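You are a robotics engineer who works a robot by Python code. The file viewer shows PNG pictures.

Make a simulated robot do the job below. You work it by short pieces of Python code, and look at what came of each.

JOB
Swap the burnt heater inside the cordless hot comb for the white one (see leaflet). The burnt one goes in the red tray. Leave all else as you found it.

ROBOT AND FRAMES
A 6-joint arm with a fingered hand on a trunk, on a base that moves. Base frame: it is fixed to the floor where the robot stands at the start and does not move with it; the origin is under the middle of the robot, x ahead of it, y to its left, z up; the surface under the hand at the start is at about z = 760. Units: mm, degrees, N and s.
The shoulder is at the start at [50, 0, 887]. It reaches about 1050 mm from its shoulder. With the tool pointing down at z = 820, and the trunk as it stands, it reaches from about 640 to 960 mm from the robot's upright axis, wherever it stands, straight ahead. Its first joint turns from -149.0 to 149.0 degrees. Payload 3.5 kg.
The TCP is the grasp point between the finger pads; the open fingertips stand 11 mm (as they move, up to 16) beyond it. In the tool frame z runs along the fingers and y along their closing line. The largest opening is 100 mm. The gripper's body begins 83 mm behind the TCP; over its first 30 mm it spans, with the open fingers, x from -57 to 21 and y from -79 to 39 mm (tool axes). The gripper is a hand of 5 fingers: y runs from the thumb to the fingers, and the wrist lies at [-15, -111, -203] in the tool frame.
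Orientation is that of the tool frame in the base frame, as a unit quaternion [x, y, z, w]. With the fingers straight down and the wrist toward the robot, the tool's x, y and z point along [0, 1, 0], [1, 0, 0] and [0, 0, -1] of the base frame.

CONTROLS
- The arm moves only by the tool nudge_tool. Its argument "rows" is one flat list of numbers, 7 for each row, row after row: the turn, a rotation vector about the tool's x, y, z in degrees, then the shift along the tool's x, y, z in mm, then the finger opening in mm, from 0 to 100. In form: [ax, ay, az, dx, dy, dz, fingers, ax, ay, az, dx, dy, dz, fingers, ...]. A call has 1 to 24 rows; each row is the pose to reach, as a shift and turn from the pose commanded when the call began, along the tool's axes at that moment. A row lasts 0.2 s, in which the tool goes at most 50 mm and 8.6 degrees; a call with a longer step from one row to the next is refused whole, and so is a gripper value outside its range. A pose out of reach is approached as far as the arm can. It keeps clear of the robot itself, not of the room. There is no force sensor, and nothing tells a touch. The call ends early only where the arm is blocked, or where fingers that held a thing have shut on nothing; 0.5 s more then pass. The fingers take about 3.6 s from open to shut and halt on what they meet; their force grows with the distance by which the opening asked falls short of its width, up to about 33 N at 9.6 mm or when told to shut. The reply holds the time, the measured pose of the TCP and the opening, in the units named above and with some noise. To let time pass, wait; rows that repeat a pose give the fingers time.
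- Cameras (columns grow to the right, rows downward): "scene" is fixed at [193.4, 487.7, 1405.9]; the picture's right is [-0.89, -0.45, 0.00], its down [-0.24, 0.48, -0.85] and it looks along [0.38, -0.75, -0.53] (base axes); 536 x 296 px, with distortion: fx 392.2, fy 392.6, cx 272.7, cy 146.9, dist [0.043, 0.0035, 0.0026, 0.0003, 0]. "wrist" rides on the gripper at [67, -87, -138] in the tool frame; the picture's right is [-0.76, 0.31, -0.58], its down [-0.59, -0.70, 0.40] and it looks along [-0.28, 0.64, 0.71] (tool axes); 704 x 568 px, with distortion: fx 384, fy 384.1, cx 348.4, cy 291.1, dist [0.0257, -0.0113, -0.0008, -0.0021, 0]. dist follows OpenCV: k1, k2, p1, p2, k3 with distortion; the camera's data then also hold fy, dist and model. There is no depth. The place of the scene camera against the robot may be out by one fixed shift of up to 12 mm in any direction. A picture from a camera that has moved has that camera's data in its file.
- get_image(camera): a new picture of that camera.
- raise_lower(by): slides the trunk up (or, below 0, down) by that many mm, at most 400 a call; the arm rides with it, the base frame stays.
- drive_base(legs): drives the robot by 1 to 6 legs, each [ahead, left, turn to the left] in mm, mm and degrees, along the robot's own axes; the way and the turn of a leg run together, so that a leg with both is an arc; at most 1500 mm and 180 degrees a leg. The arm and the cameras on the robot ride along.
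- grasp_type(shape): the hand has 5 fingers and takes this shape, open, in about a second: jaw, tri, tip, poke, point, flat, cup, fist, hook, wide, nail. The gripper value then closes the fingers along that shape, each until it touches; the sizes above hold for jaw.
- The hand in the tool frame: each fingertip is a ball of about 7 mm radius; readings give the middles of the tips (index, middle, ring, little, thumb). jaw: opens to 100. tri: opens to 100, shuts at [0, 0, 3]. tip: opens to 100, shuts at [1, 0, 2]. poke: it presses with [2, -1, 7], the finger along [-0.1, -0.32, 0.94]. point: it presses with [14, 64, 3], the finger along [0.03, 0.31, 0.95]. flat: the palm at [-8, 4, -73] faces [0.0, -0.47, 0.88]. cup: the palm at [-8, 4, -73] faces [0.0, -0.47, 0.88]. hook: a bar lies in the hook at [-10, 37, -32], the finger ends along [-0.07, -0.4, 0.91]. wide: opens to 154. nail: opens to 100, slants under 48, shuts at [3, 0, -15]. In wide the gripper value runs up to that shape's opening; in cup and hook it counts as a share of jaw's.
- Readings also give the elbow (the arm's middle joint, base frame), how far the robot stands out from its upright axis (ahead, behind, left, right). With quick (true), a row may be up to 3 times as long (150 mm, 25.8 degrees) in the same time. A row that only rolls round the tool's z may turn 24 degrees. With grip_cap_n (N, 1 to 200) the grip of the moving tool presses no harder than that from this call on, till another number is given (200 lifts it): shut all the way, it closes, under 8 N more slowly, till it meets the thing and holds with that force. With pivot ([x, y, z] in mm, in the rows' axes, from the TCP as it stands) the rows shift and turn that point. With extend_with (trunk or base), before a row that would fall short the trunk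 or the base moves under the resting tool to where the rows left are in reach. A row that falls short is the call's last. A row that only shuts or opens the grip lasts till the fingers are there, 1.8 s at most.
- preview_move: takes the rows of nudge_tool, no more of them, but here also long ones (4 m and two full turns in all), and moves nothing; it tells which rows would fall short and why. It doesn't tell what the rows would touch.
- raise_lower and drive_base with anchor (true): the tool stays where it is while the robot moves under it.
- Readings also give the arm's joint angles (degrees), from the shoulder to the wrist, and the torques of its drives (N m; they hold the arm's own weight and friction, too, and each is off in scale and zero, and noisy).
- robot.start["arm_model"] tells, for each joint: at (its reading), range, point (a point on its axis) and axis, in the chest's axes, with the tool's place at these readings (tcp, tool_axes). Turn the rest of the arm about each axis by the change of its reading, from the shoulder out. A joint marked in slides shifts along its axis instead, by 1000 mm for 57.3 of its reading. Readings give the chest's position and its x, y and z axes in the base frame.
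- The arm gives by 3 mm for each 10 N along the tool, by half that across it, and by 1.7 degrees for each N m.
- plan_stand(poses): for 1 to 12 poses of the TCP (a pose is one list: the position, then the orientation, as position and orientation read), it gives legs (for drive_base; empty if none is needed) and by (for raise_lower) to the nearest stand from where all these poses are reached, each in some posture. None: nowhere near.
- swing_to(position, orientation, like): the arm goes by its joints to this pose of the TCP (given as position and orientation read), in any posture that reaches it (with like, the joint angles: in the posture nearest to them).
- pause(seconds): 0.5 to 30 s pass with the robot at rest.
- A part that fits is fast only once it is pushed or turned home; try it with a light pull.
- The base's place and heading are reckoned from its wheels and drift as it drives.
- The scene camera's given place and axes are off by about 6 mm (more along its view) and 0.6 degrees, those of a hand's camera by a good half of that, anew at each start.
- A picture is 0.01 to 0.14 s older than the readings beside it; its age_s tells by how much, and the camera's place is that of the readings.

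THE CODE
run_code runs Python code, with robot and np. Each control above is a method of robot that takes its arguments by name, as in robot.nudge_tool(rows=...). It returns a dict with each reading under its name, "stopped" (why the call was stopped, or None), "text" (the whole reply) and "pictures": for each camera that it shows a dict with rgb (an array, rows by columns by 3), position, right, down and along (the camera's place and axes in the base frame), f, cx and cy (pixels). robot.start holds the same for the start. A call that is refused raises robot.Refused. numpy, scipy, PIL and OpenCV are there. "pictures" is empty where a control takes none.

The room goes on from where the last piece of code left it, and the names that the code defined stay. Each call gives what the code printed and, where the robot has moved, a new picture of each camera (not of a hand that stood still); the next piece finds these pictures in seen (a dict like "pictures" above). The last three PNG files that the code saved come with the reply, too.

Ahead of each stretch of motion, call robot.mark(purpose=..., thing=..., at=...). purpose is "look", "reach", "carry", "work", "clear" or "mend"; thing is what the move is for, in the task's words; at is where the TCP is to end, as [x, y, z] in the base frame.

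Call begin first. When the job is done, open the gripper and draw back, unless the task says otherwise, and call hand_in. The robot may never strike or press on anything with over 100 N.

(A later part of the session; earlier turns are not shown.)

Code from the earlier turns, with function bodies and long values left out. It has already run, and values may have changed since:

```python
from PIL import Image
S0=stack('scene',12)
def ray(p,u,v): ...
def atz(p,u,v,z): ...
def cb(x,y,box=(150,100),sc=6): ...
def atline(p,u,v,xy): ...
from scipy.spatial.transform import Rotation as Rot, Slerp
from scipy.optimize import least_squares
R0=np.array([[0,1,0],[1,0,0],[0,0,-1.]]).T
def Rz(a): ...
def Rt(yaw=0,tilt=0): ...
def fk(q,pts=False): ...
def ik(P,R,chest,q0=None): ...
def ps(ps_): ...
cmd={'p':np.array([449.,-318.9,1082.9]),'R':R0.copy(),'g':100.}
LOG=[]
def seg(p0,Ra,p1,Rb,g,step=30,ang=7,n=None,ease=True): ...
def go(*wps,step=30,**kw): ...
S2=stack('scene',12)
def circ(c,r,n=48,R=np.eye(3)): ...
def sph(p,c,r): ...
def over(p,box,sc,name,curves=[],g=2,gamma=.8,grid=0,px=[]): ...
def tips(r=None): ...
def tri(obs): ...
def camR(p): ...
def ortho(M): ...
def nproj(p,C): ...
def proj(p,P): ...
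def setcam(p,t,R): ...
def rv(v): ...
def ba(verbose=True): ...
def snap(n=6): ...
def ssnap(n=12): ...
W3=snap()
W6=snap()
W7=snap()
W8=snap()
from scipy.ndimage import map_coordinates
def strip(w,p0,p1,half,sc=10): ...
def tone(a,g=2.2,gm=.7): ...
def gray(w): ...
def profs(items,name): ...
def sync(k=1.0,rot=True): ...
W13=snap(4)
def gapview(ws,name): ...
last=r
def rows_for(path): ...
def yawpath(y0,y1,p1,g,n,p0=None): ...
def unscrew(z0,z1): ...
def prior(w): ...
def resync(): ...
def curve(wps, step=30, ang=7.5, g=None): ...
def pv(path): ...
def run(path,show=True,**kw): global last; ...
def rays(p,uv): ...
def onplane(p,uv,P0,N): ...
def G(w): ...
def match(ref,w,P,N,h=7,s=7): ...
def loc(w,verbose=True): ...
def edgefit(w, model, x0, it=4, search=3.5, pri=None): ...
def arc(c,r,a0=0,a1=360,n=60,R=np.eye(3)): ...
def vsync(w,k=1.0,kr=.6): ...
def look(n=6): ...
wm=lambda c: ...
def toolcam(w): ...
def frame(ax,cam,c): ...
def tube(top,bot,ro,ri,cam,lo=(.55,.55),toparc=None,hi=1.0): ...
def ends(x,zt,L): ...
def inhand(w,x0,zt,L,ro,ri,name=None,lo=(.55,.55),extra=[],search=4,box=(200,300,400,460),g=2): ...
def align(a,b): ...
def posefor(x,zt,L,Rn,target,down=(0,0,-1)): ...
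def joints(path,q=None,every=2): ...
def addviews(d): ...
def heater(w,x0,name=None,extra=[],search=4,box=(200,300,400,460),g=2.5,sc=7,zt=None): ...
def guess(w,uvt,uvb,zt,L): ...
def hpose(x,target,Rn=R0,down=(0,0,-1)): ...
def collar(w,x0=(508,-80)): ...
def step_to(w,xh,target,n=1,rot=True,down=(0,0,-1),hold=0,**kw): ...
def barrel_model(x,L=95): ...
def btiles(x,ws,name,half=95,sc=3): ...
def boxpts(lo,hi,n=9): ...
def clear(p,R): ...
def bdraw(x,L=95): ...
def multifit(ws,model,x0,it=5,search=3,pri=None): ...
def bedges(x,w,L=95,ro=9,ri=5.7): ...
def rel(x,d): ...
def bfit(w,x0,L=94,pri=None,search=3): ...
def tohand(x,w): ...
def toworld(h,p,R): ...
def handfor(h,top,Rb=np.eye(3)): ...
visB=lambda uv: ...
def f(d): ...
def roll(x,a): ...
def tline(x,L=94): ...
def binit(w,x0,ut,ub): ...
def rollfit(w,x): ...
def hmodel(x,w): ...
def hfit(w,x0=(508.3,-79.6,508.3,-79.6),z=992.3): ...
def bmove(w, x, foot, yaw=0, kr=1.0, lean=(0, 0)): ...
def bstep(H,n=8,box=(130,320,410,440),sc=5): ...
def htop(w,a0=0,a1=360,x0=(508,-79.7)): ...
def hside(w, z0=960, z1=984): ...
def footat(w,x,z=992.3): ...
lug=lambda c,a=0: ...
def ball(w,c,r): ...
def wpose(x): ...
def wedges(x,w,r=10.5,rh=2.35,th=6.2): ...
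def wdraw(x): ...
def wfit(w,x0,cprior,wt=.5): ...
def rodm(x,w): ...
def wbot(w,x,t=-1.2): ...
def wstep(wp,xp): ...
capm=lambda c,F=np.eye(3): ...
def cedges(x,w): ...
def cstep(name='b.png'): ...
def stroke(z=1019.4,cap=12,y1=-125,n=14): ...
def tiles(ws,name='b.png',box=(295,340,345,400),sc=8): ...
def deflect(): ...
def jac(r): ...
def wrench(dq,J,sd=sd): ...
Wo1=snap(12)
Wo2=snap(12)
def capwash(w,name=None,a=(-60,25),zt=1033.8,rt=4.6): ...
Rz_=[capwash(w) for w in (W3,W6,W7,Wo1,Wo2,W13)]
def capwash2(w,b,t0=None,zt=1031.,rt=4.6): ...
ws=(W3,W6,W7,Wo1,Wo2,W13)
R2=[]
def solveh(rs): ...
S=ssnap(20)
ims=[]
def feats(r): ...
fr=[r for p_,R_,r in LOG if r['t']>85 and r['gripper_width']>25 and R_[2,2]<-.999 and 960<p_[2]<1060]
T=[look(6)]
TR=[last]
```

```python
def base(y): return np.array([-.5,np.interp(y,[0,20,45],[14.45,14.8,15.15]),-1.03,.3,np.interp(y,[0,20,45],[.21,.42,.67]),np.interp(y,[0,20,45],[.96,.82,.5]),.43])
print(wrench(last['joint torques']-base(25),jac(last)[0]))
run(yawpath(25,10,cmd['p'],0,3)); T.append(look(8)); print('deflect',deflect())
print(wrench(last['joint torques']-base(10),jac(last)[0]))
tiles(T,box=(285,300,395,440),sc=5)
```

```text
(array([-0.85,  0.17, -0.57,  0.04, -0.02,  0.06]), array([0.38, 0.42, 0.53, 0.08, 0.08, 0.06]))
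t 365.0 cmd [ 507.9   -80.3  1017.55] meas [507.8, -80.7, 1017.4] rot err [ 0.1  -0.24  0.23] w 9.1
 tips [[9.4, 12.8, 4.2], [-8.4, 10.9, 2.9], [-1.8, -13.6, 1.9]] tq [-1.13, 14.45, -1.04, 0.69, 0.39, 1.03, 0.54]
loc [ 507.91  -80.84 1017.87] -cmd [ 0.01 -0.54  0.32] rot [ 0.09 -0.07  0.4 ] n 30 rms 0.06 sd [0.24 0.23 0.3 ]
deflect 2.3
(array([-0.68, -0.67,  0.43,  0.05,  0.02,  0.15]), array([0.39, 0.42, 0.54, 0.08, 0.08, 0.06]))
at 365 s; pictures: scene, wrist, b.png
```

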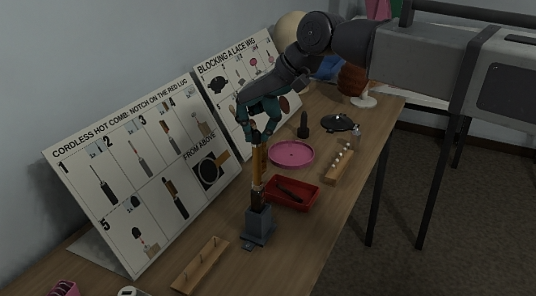

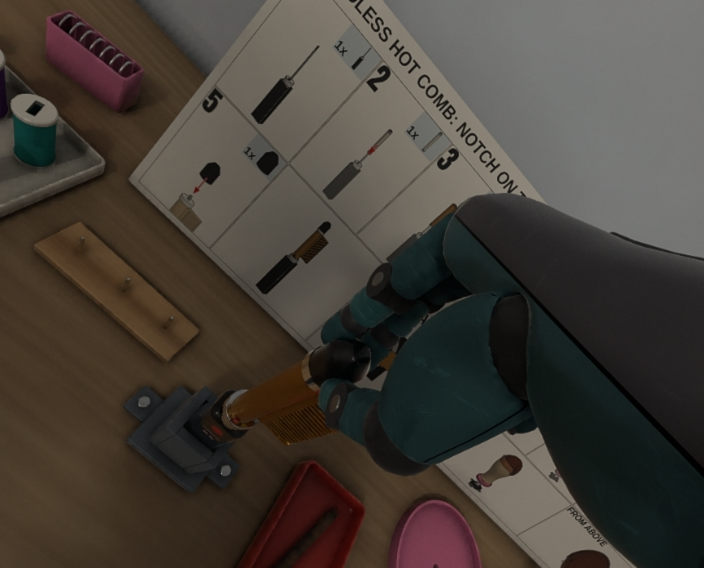

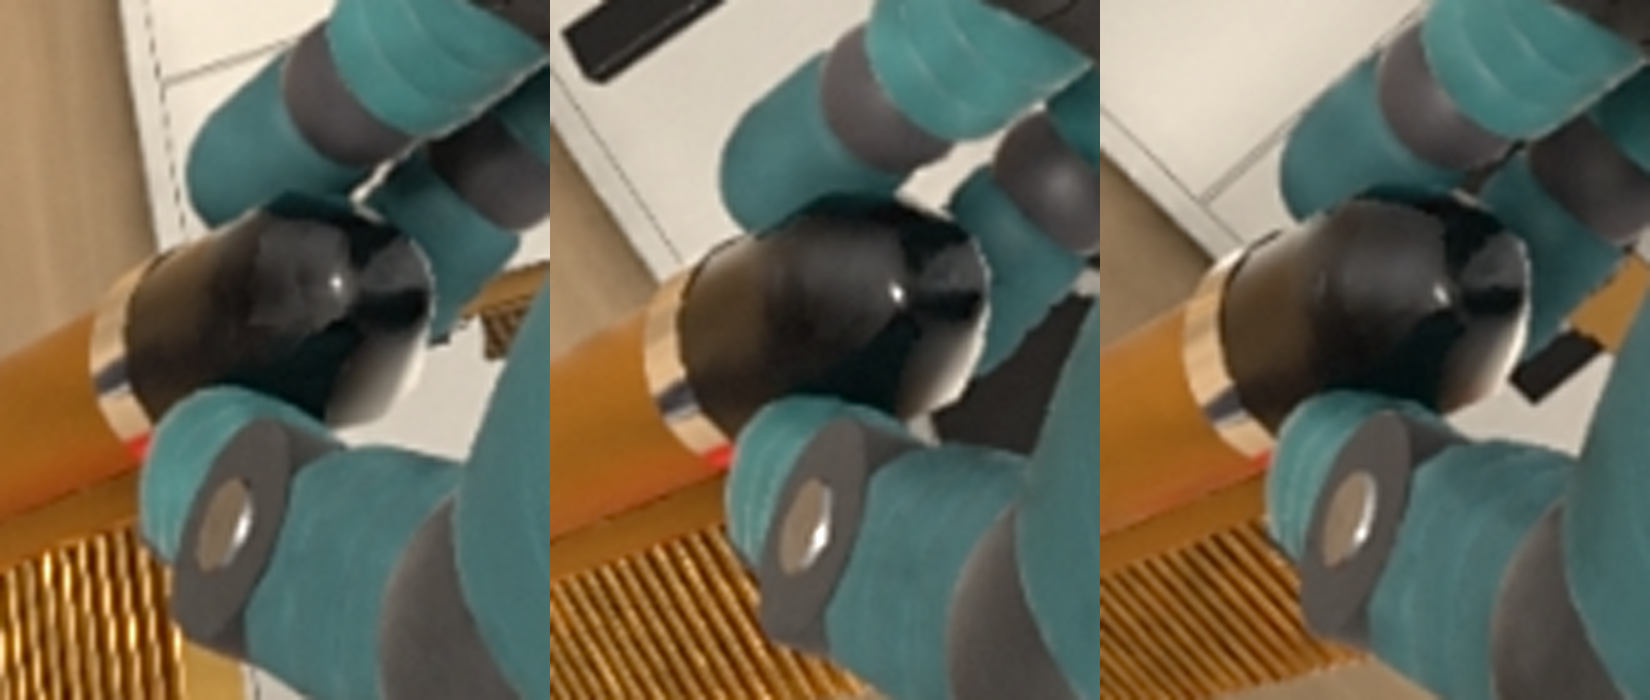

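```python
def rimprof(w,z=1005.4,r0=10.6):
    # radius of the cap's lower rim against world azimuth
    v=w['position'][:2]-[508,-80]; az=np.degrees(np.arctan2(v[1],v[0]))%360
    b=capwash(w)[0]; A=np.arange(az-50,az+45,1.5); rr=np.arange(8.5,13,.05)
    P=np.stack([b[0]+rr[None]*np.cos(np.radians(A))[:,None],b[1]+rr[None]*np.sin(np.radians(A))[:,None],np.full((len(A),len(rr)),z)],-1)
    uv=proj(w,P.reshape(-1,3)); V=map_coordinates(w['rgb'][...,0],[uv[:,1],uv[:,0]],order=3).reshape(len(A),-1)
    G=np.gradient(V,axis=1); j=G.argmax(1); r=rr[j]; wt=np.clip(G.max(1)/np.median(G.max(1)),0,1)**3
    a=np.radians(A); M=np.c_[np.ones(len(A)),np.cos(a),np.sin(a),np.cos(12*a),np.sin(12*a)]
    x=least_squares(lambda x:wt*(M@x-r),np.r_[10.5,0,0,0,0],loss='cauchy',f_scale=.1).x
    return round(np.hypot(*x[3:]),3),round(np.degrees(np.arctan2(x[4],x[3]))/12%30,1)
for n,w in (('W3',W3),('W7',W7),('W8',W8),('Wo1',Wo1),('Wo2',Wo2),('55',T[0]),('25',T[1]),('10',T[2])): print(n,rimprof(w))
Image.fromarray(np.hstack([tone(strip(w,(294,381),(325,369),26,11),3.5,.7) for w in [Wo2]+T])).save('c.png')
```

```text
W3 (np.float64(0.046), np.float64(6.0))
W7 (np.float64(0.126), np.float64(21.5))
W8 (np.float64(0.085), np.float64(21.4))
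Wo1 (np.float64(0.009), np.float64(16.5))
Wo2 (np.float64(0.101), np.float64(13.8))
55 (np.float64(0.055), np.float64(13.0))
25 (np.float64(0.009), np.float64(29.0))
10 (np.float64(0.043), np.float64(21.7))
at 365 s; pictures: c.png
```

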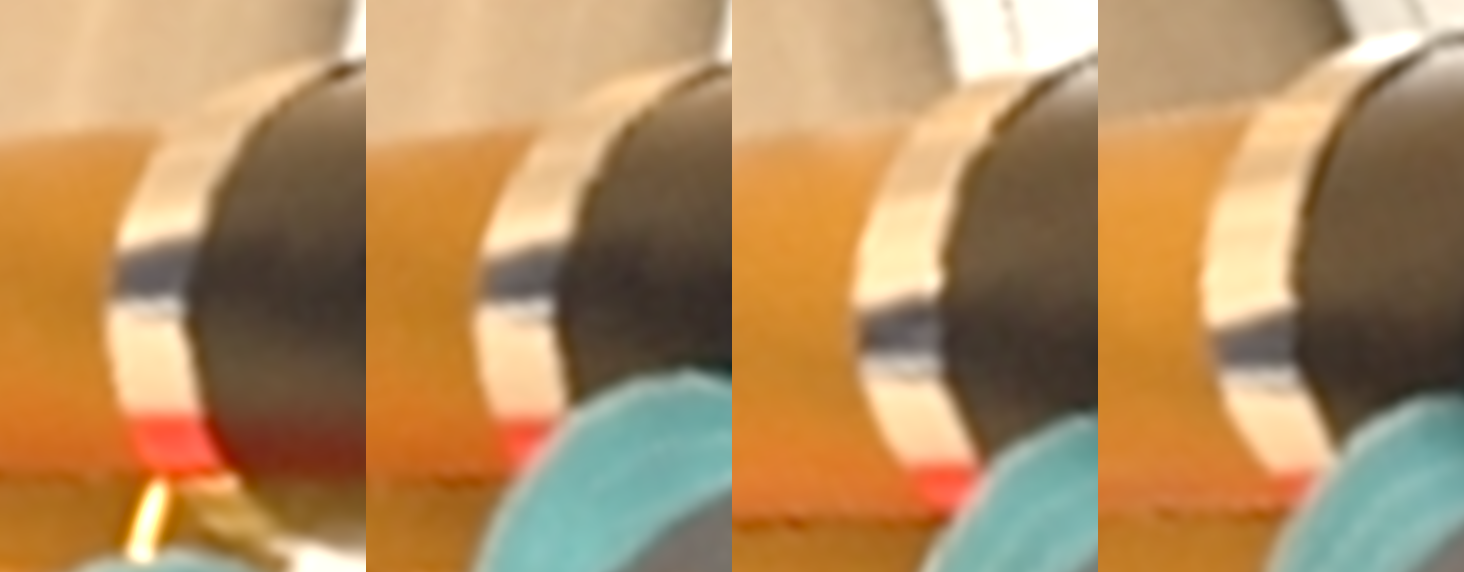

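```python
run(yawpath(10,-10,cmd['p'],0,3)); T.append(look(8)); print('deflect',deflect())
b0=np.array([-.5,14.45,-1.03,.3,.05,.98,.43])
print(wrench(last['joint torques']-b0,jac(last)[0]),rimprof(T[-1]))
tiles(T,box=(285,300,395,440),sc=4)
```

```text
t 365.9 cmd [ 507.9   -80.3  1017.55] meas [507.3, -80.5, 1016.6] rot err [ 0.32 -0.03  0.34] w 9.0
 tips [[9.5, 11.9, 3.0], [-8.4, 10.3, 4.1], [-2.4, -13.3, 1.9]] tq [-2.03, 16.04, -1.01, 1.22, 0.38, 1.49, 0.67]
loc [ 507.63  -80.26 1017.76] -cmd [-0.27  0.04  0.21] rot [ 0.25 -0.05  0.65] n 42 rms 0.07 sd [0.17 0.22 0.24]
deflect 2.9499999999999997
(array([-1.31, -1.8 , -2.06,  0.08,  0.03,  0.23]), array([0.38, 0.42, 0.54, 0.08, 0.08, 0.06])) (np.float64(0.005), np.float64(23.8))
at 366 s; pictures: scene, wrist, b.png
```

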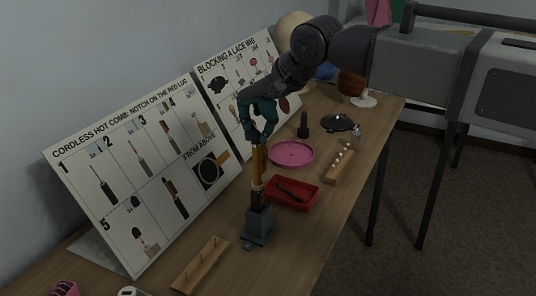

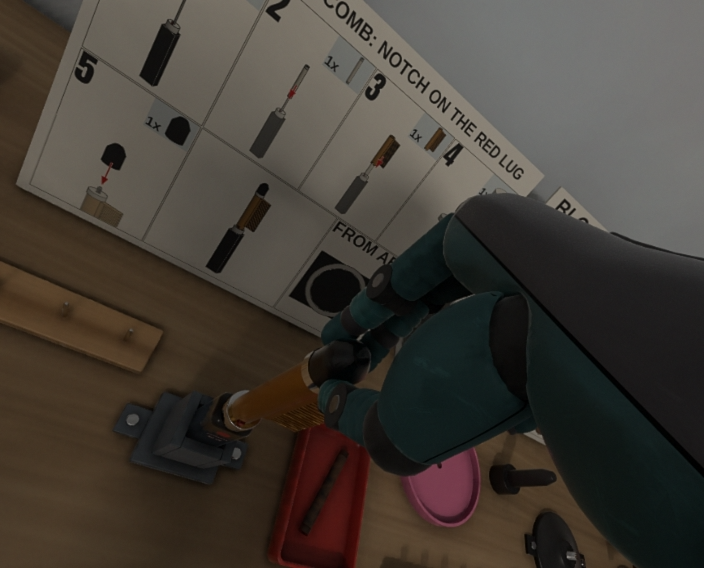

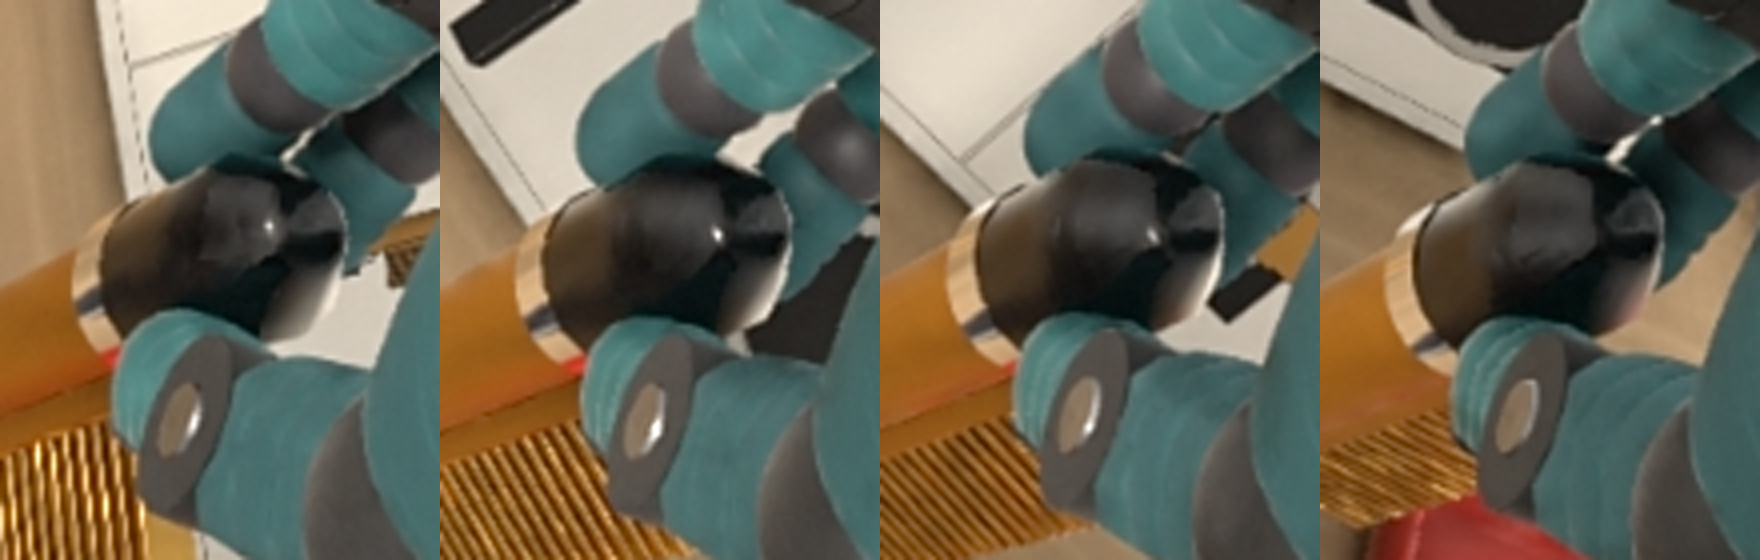

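```python
robot.mark(purpose='clear',thing='cap',at=[480,-80,1100])
go(dict(g=40,n=1))
run(curve([(cmd['p']+[0,0,38],cmd['R']),([480,-80,1100],R0)],step=20,ang=4,g=50))
WF=look(12)
over(WF,(140,280,380,480),6,'b.png',[],g=2.3,grid=20)
S=ssnap(20); ims=[]
for s in (S0,S):
    over(s,(40,100,400,296),4,'t.bmp',[],g=1.8); ims.append(np.array(Image.open('t.bmp')))
Image.fromarray(np.vstack(ims)).save('s.png')
ims=[]
for s in (S2,S):
    over(s,(235,120,285,255),8,'t.bmp',[],g=2,grid=10); ims.append(np.array(Image.open('t.bmp')))
Image.fromarray(np.hstack(ims)).save('c.png')
```

```text
t 367.6 cmd [ 507.9   -80.3  1017.55] meas [507.3, -80.6, 1016.9] rot err [ 0.15 -0.18  0.18] w 39.6
 tips [[9.1, 27.1, 3.4], [-9.0, 27.1, 4.1], [-0.4, -27.9, 2.5]] tq [-0.39, 14.22, -1.19, 0.5, 0.14, 1.0, 0.42]
t 369.1 cmd [ 480.  -80. 1100.] meas [479.8, -81.4, 1101.7] rot err [ 0.    0.   -0.08] w 50.5
 tips [[8.8, 31.8, 4.0], [-8.1, 31.4, 3.7], [0.3, -33.2, 2.2]] tq [-0.15, 13.27, -1.08, 3.58, 0.26, 0.95, 0.37]
loc [ 479.99  -80.85 1101.34] -cmd [-0.01 -0.85  1.34] rot [-0.2  -0.02 -0.15] n 46 rms 0.05 sd [0.32 0.31 0.3 ]
at 369 s; pictures: scene, wrist, b.png, s.png, c.png
```

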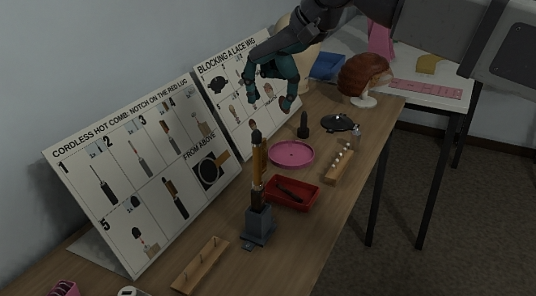

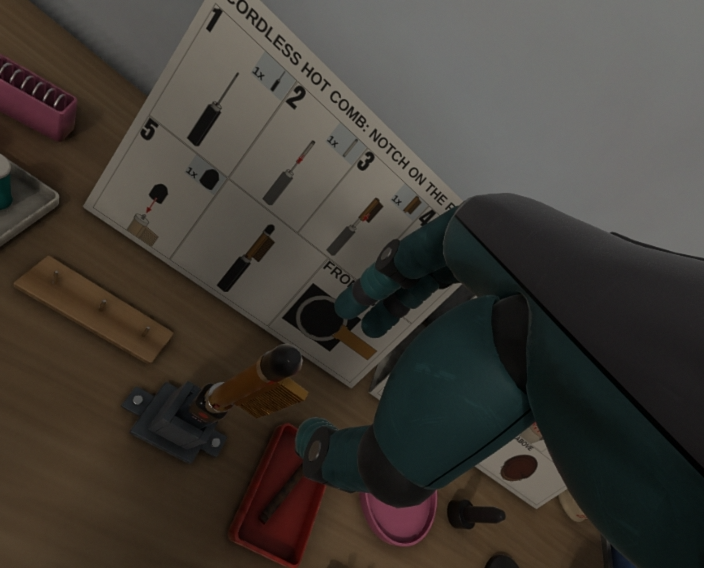

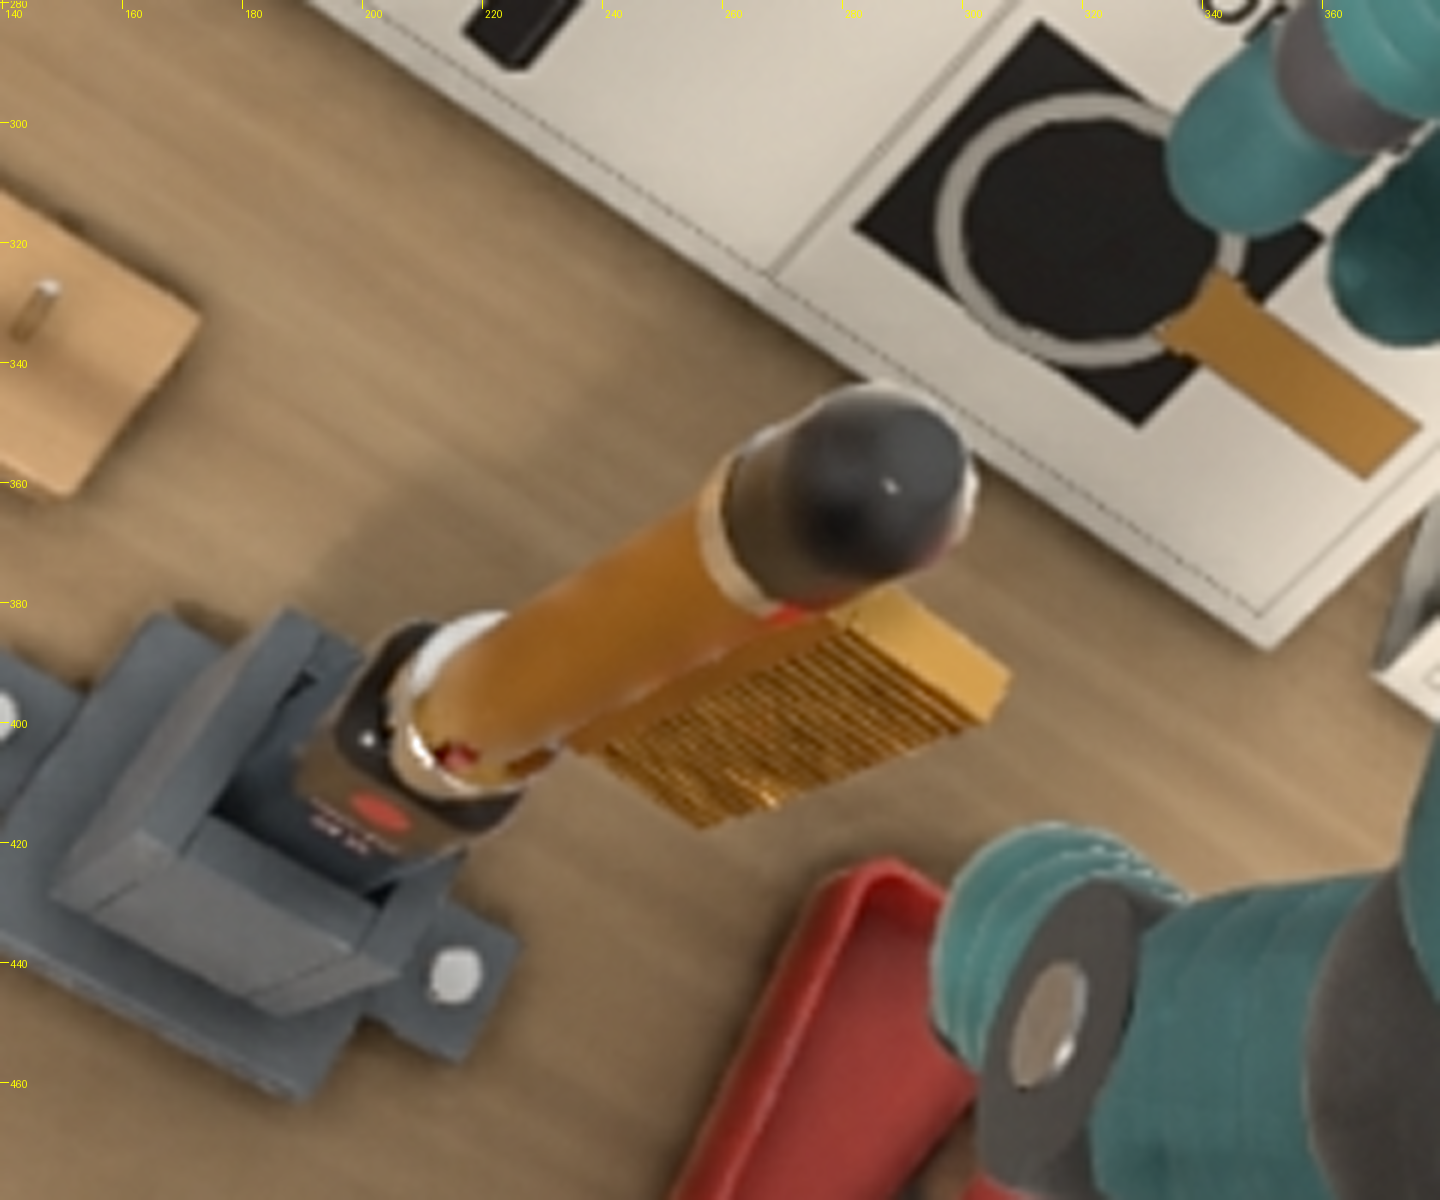

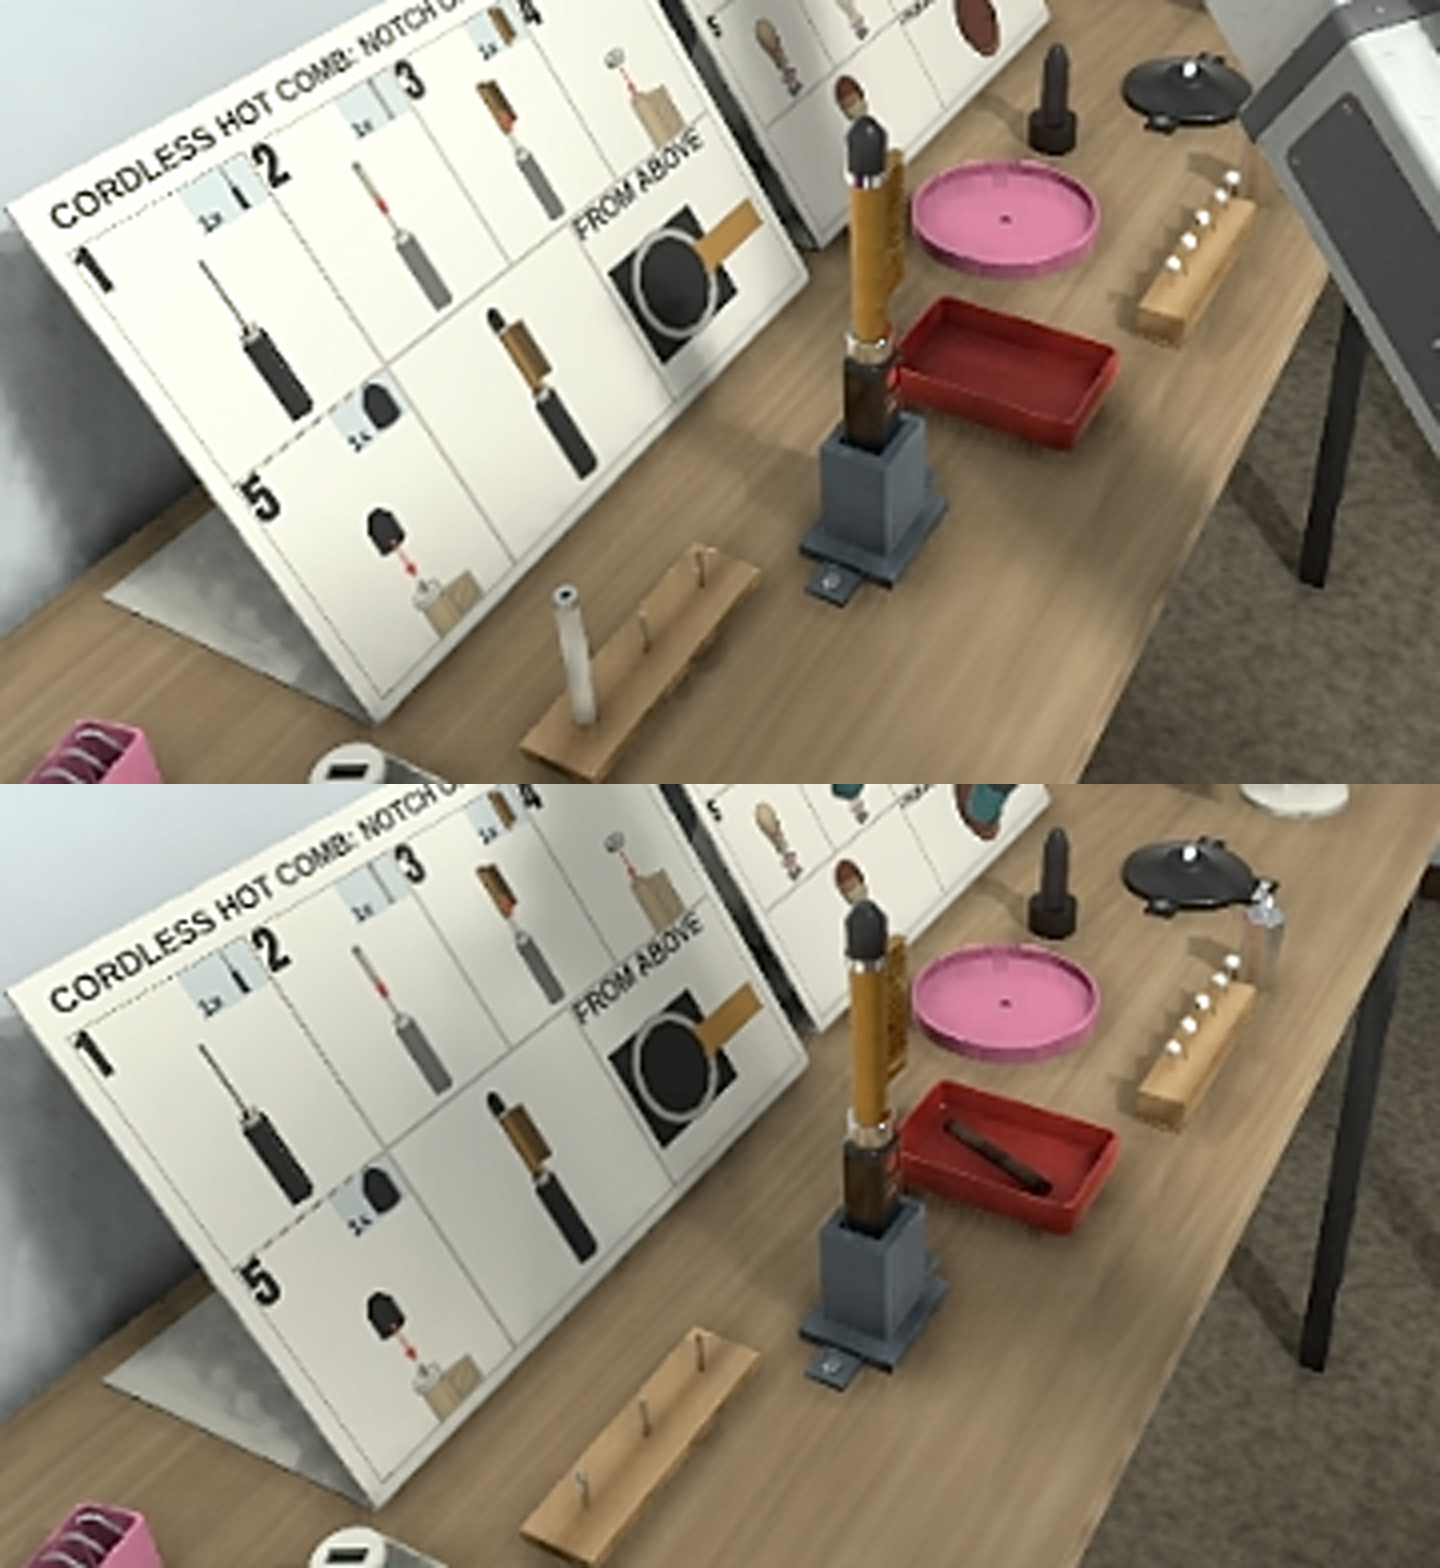

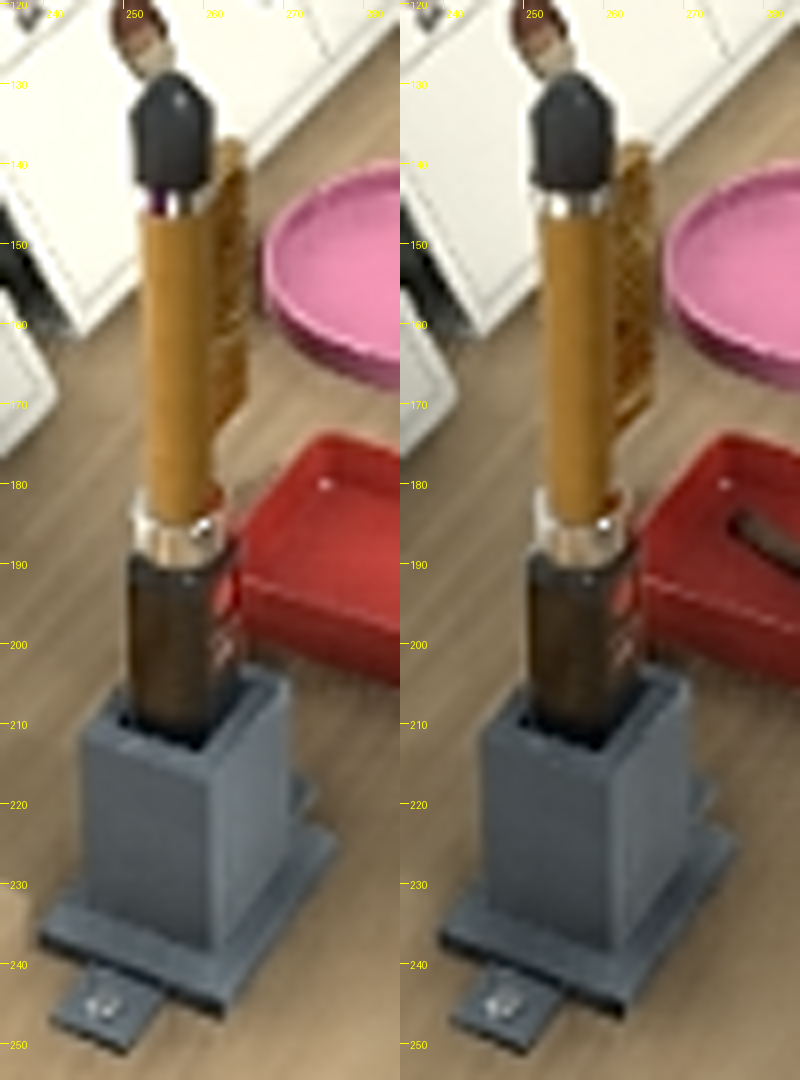

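Request:
hand_in()

```text
Handed in.
```

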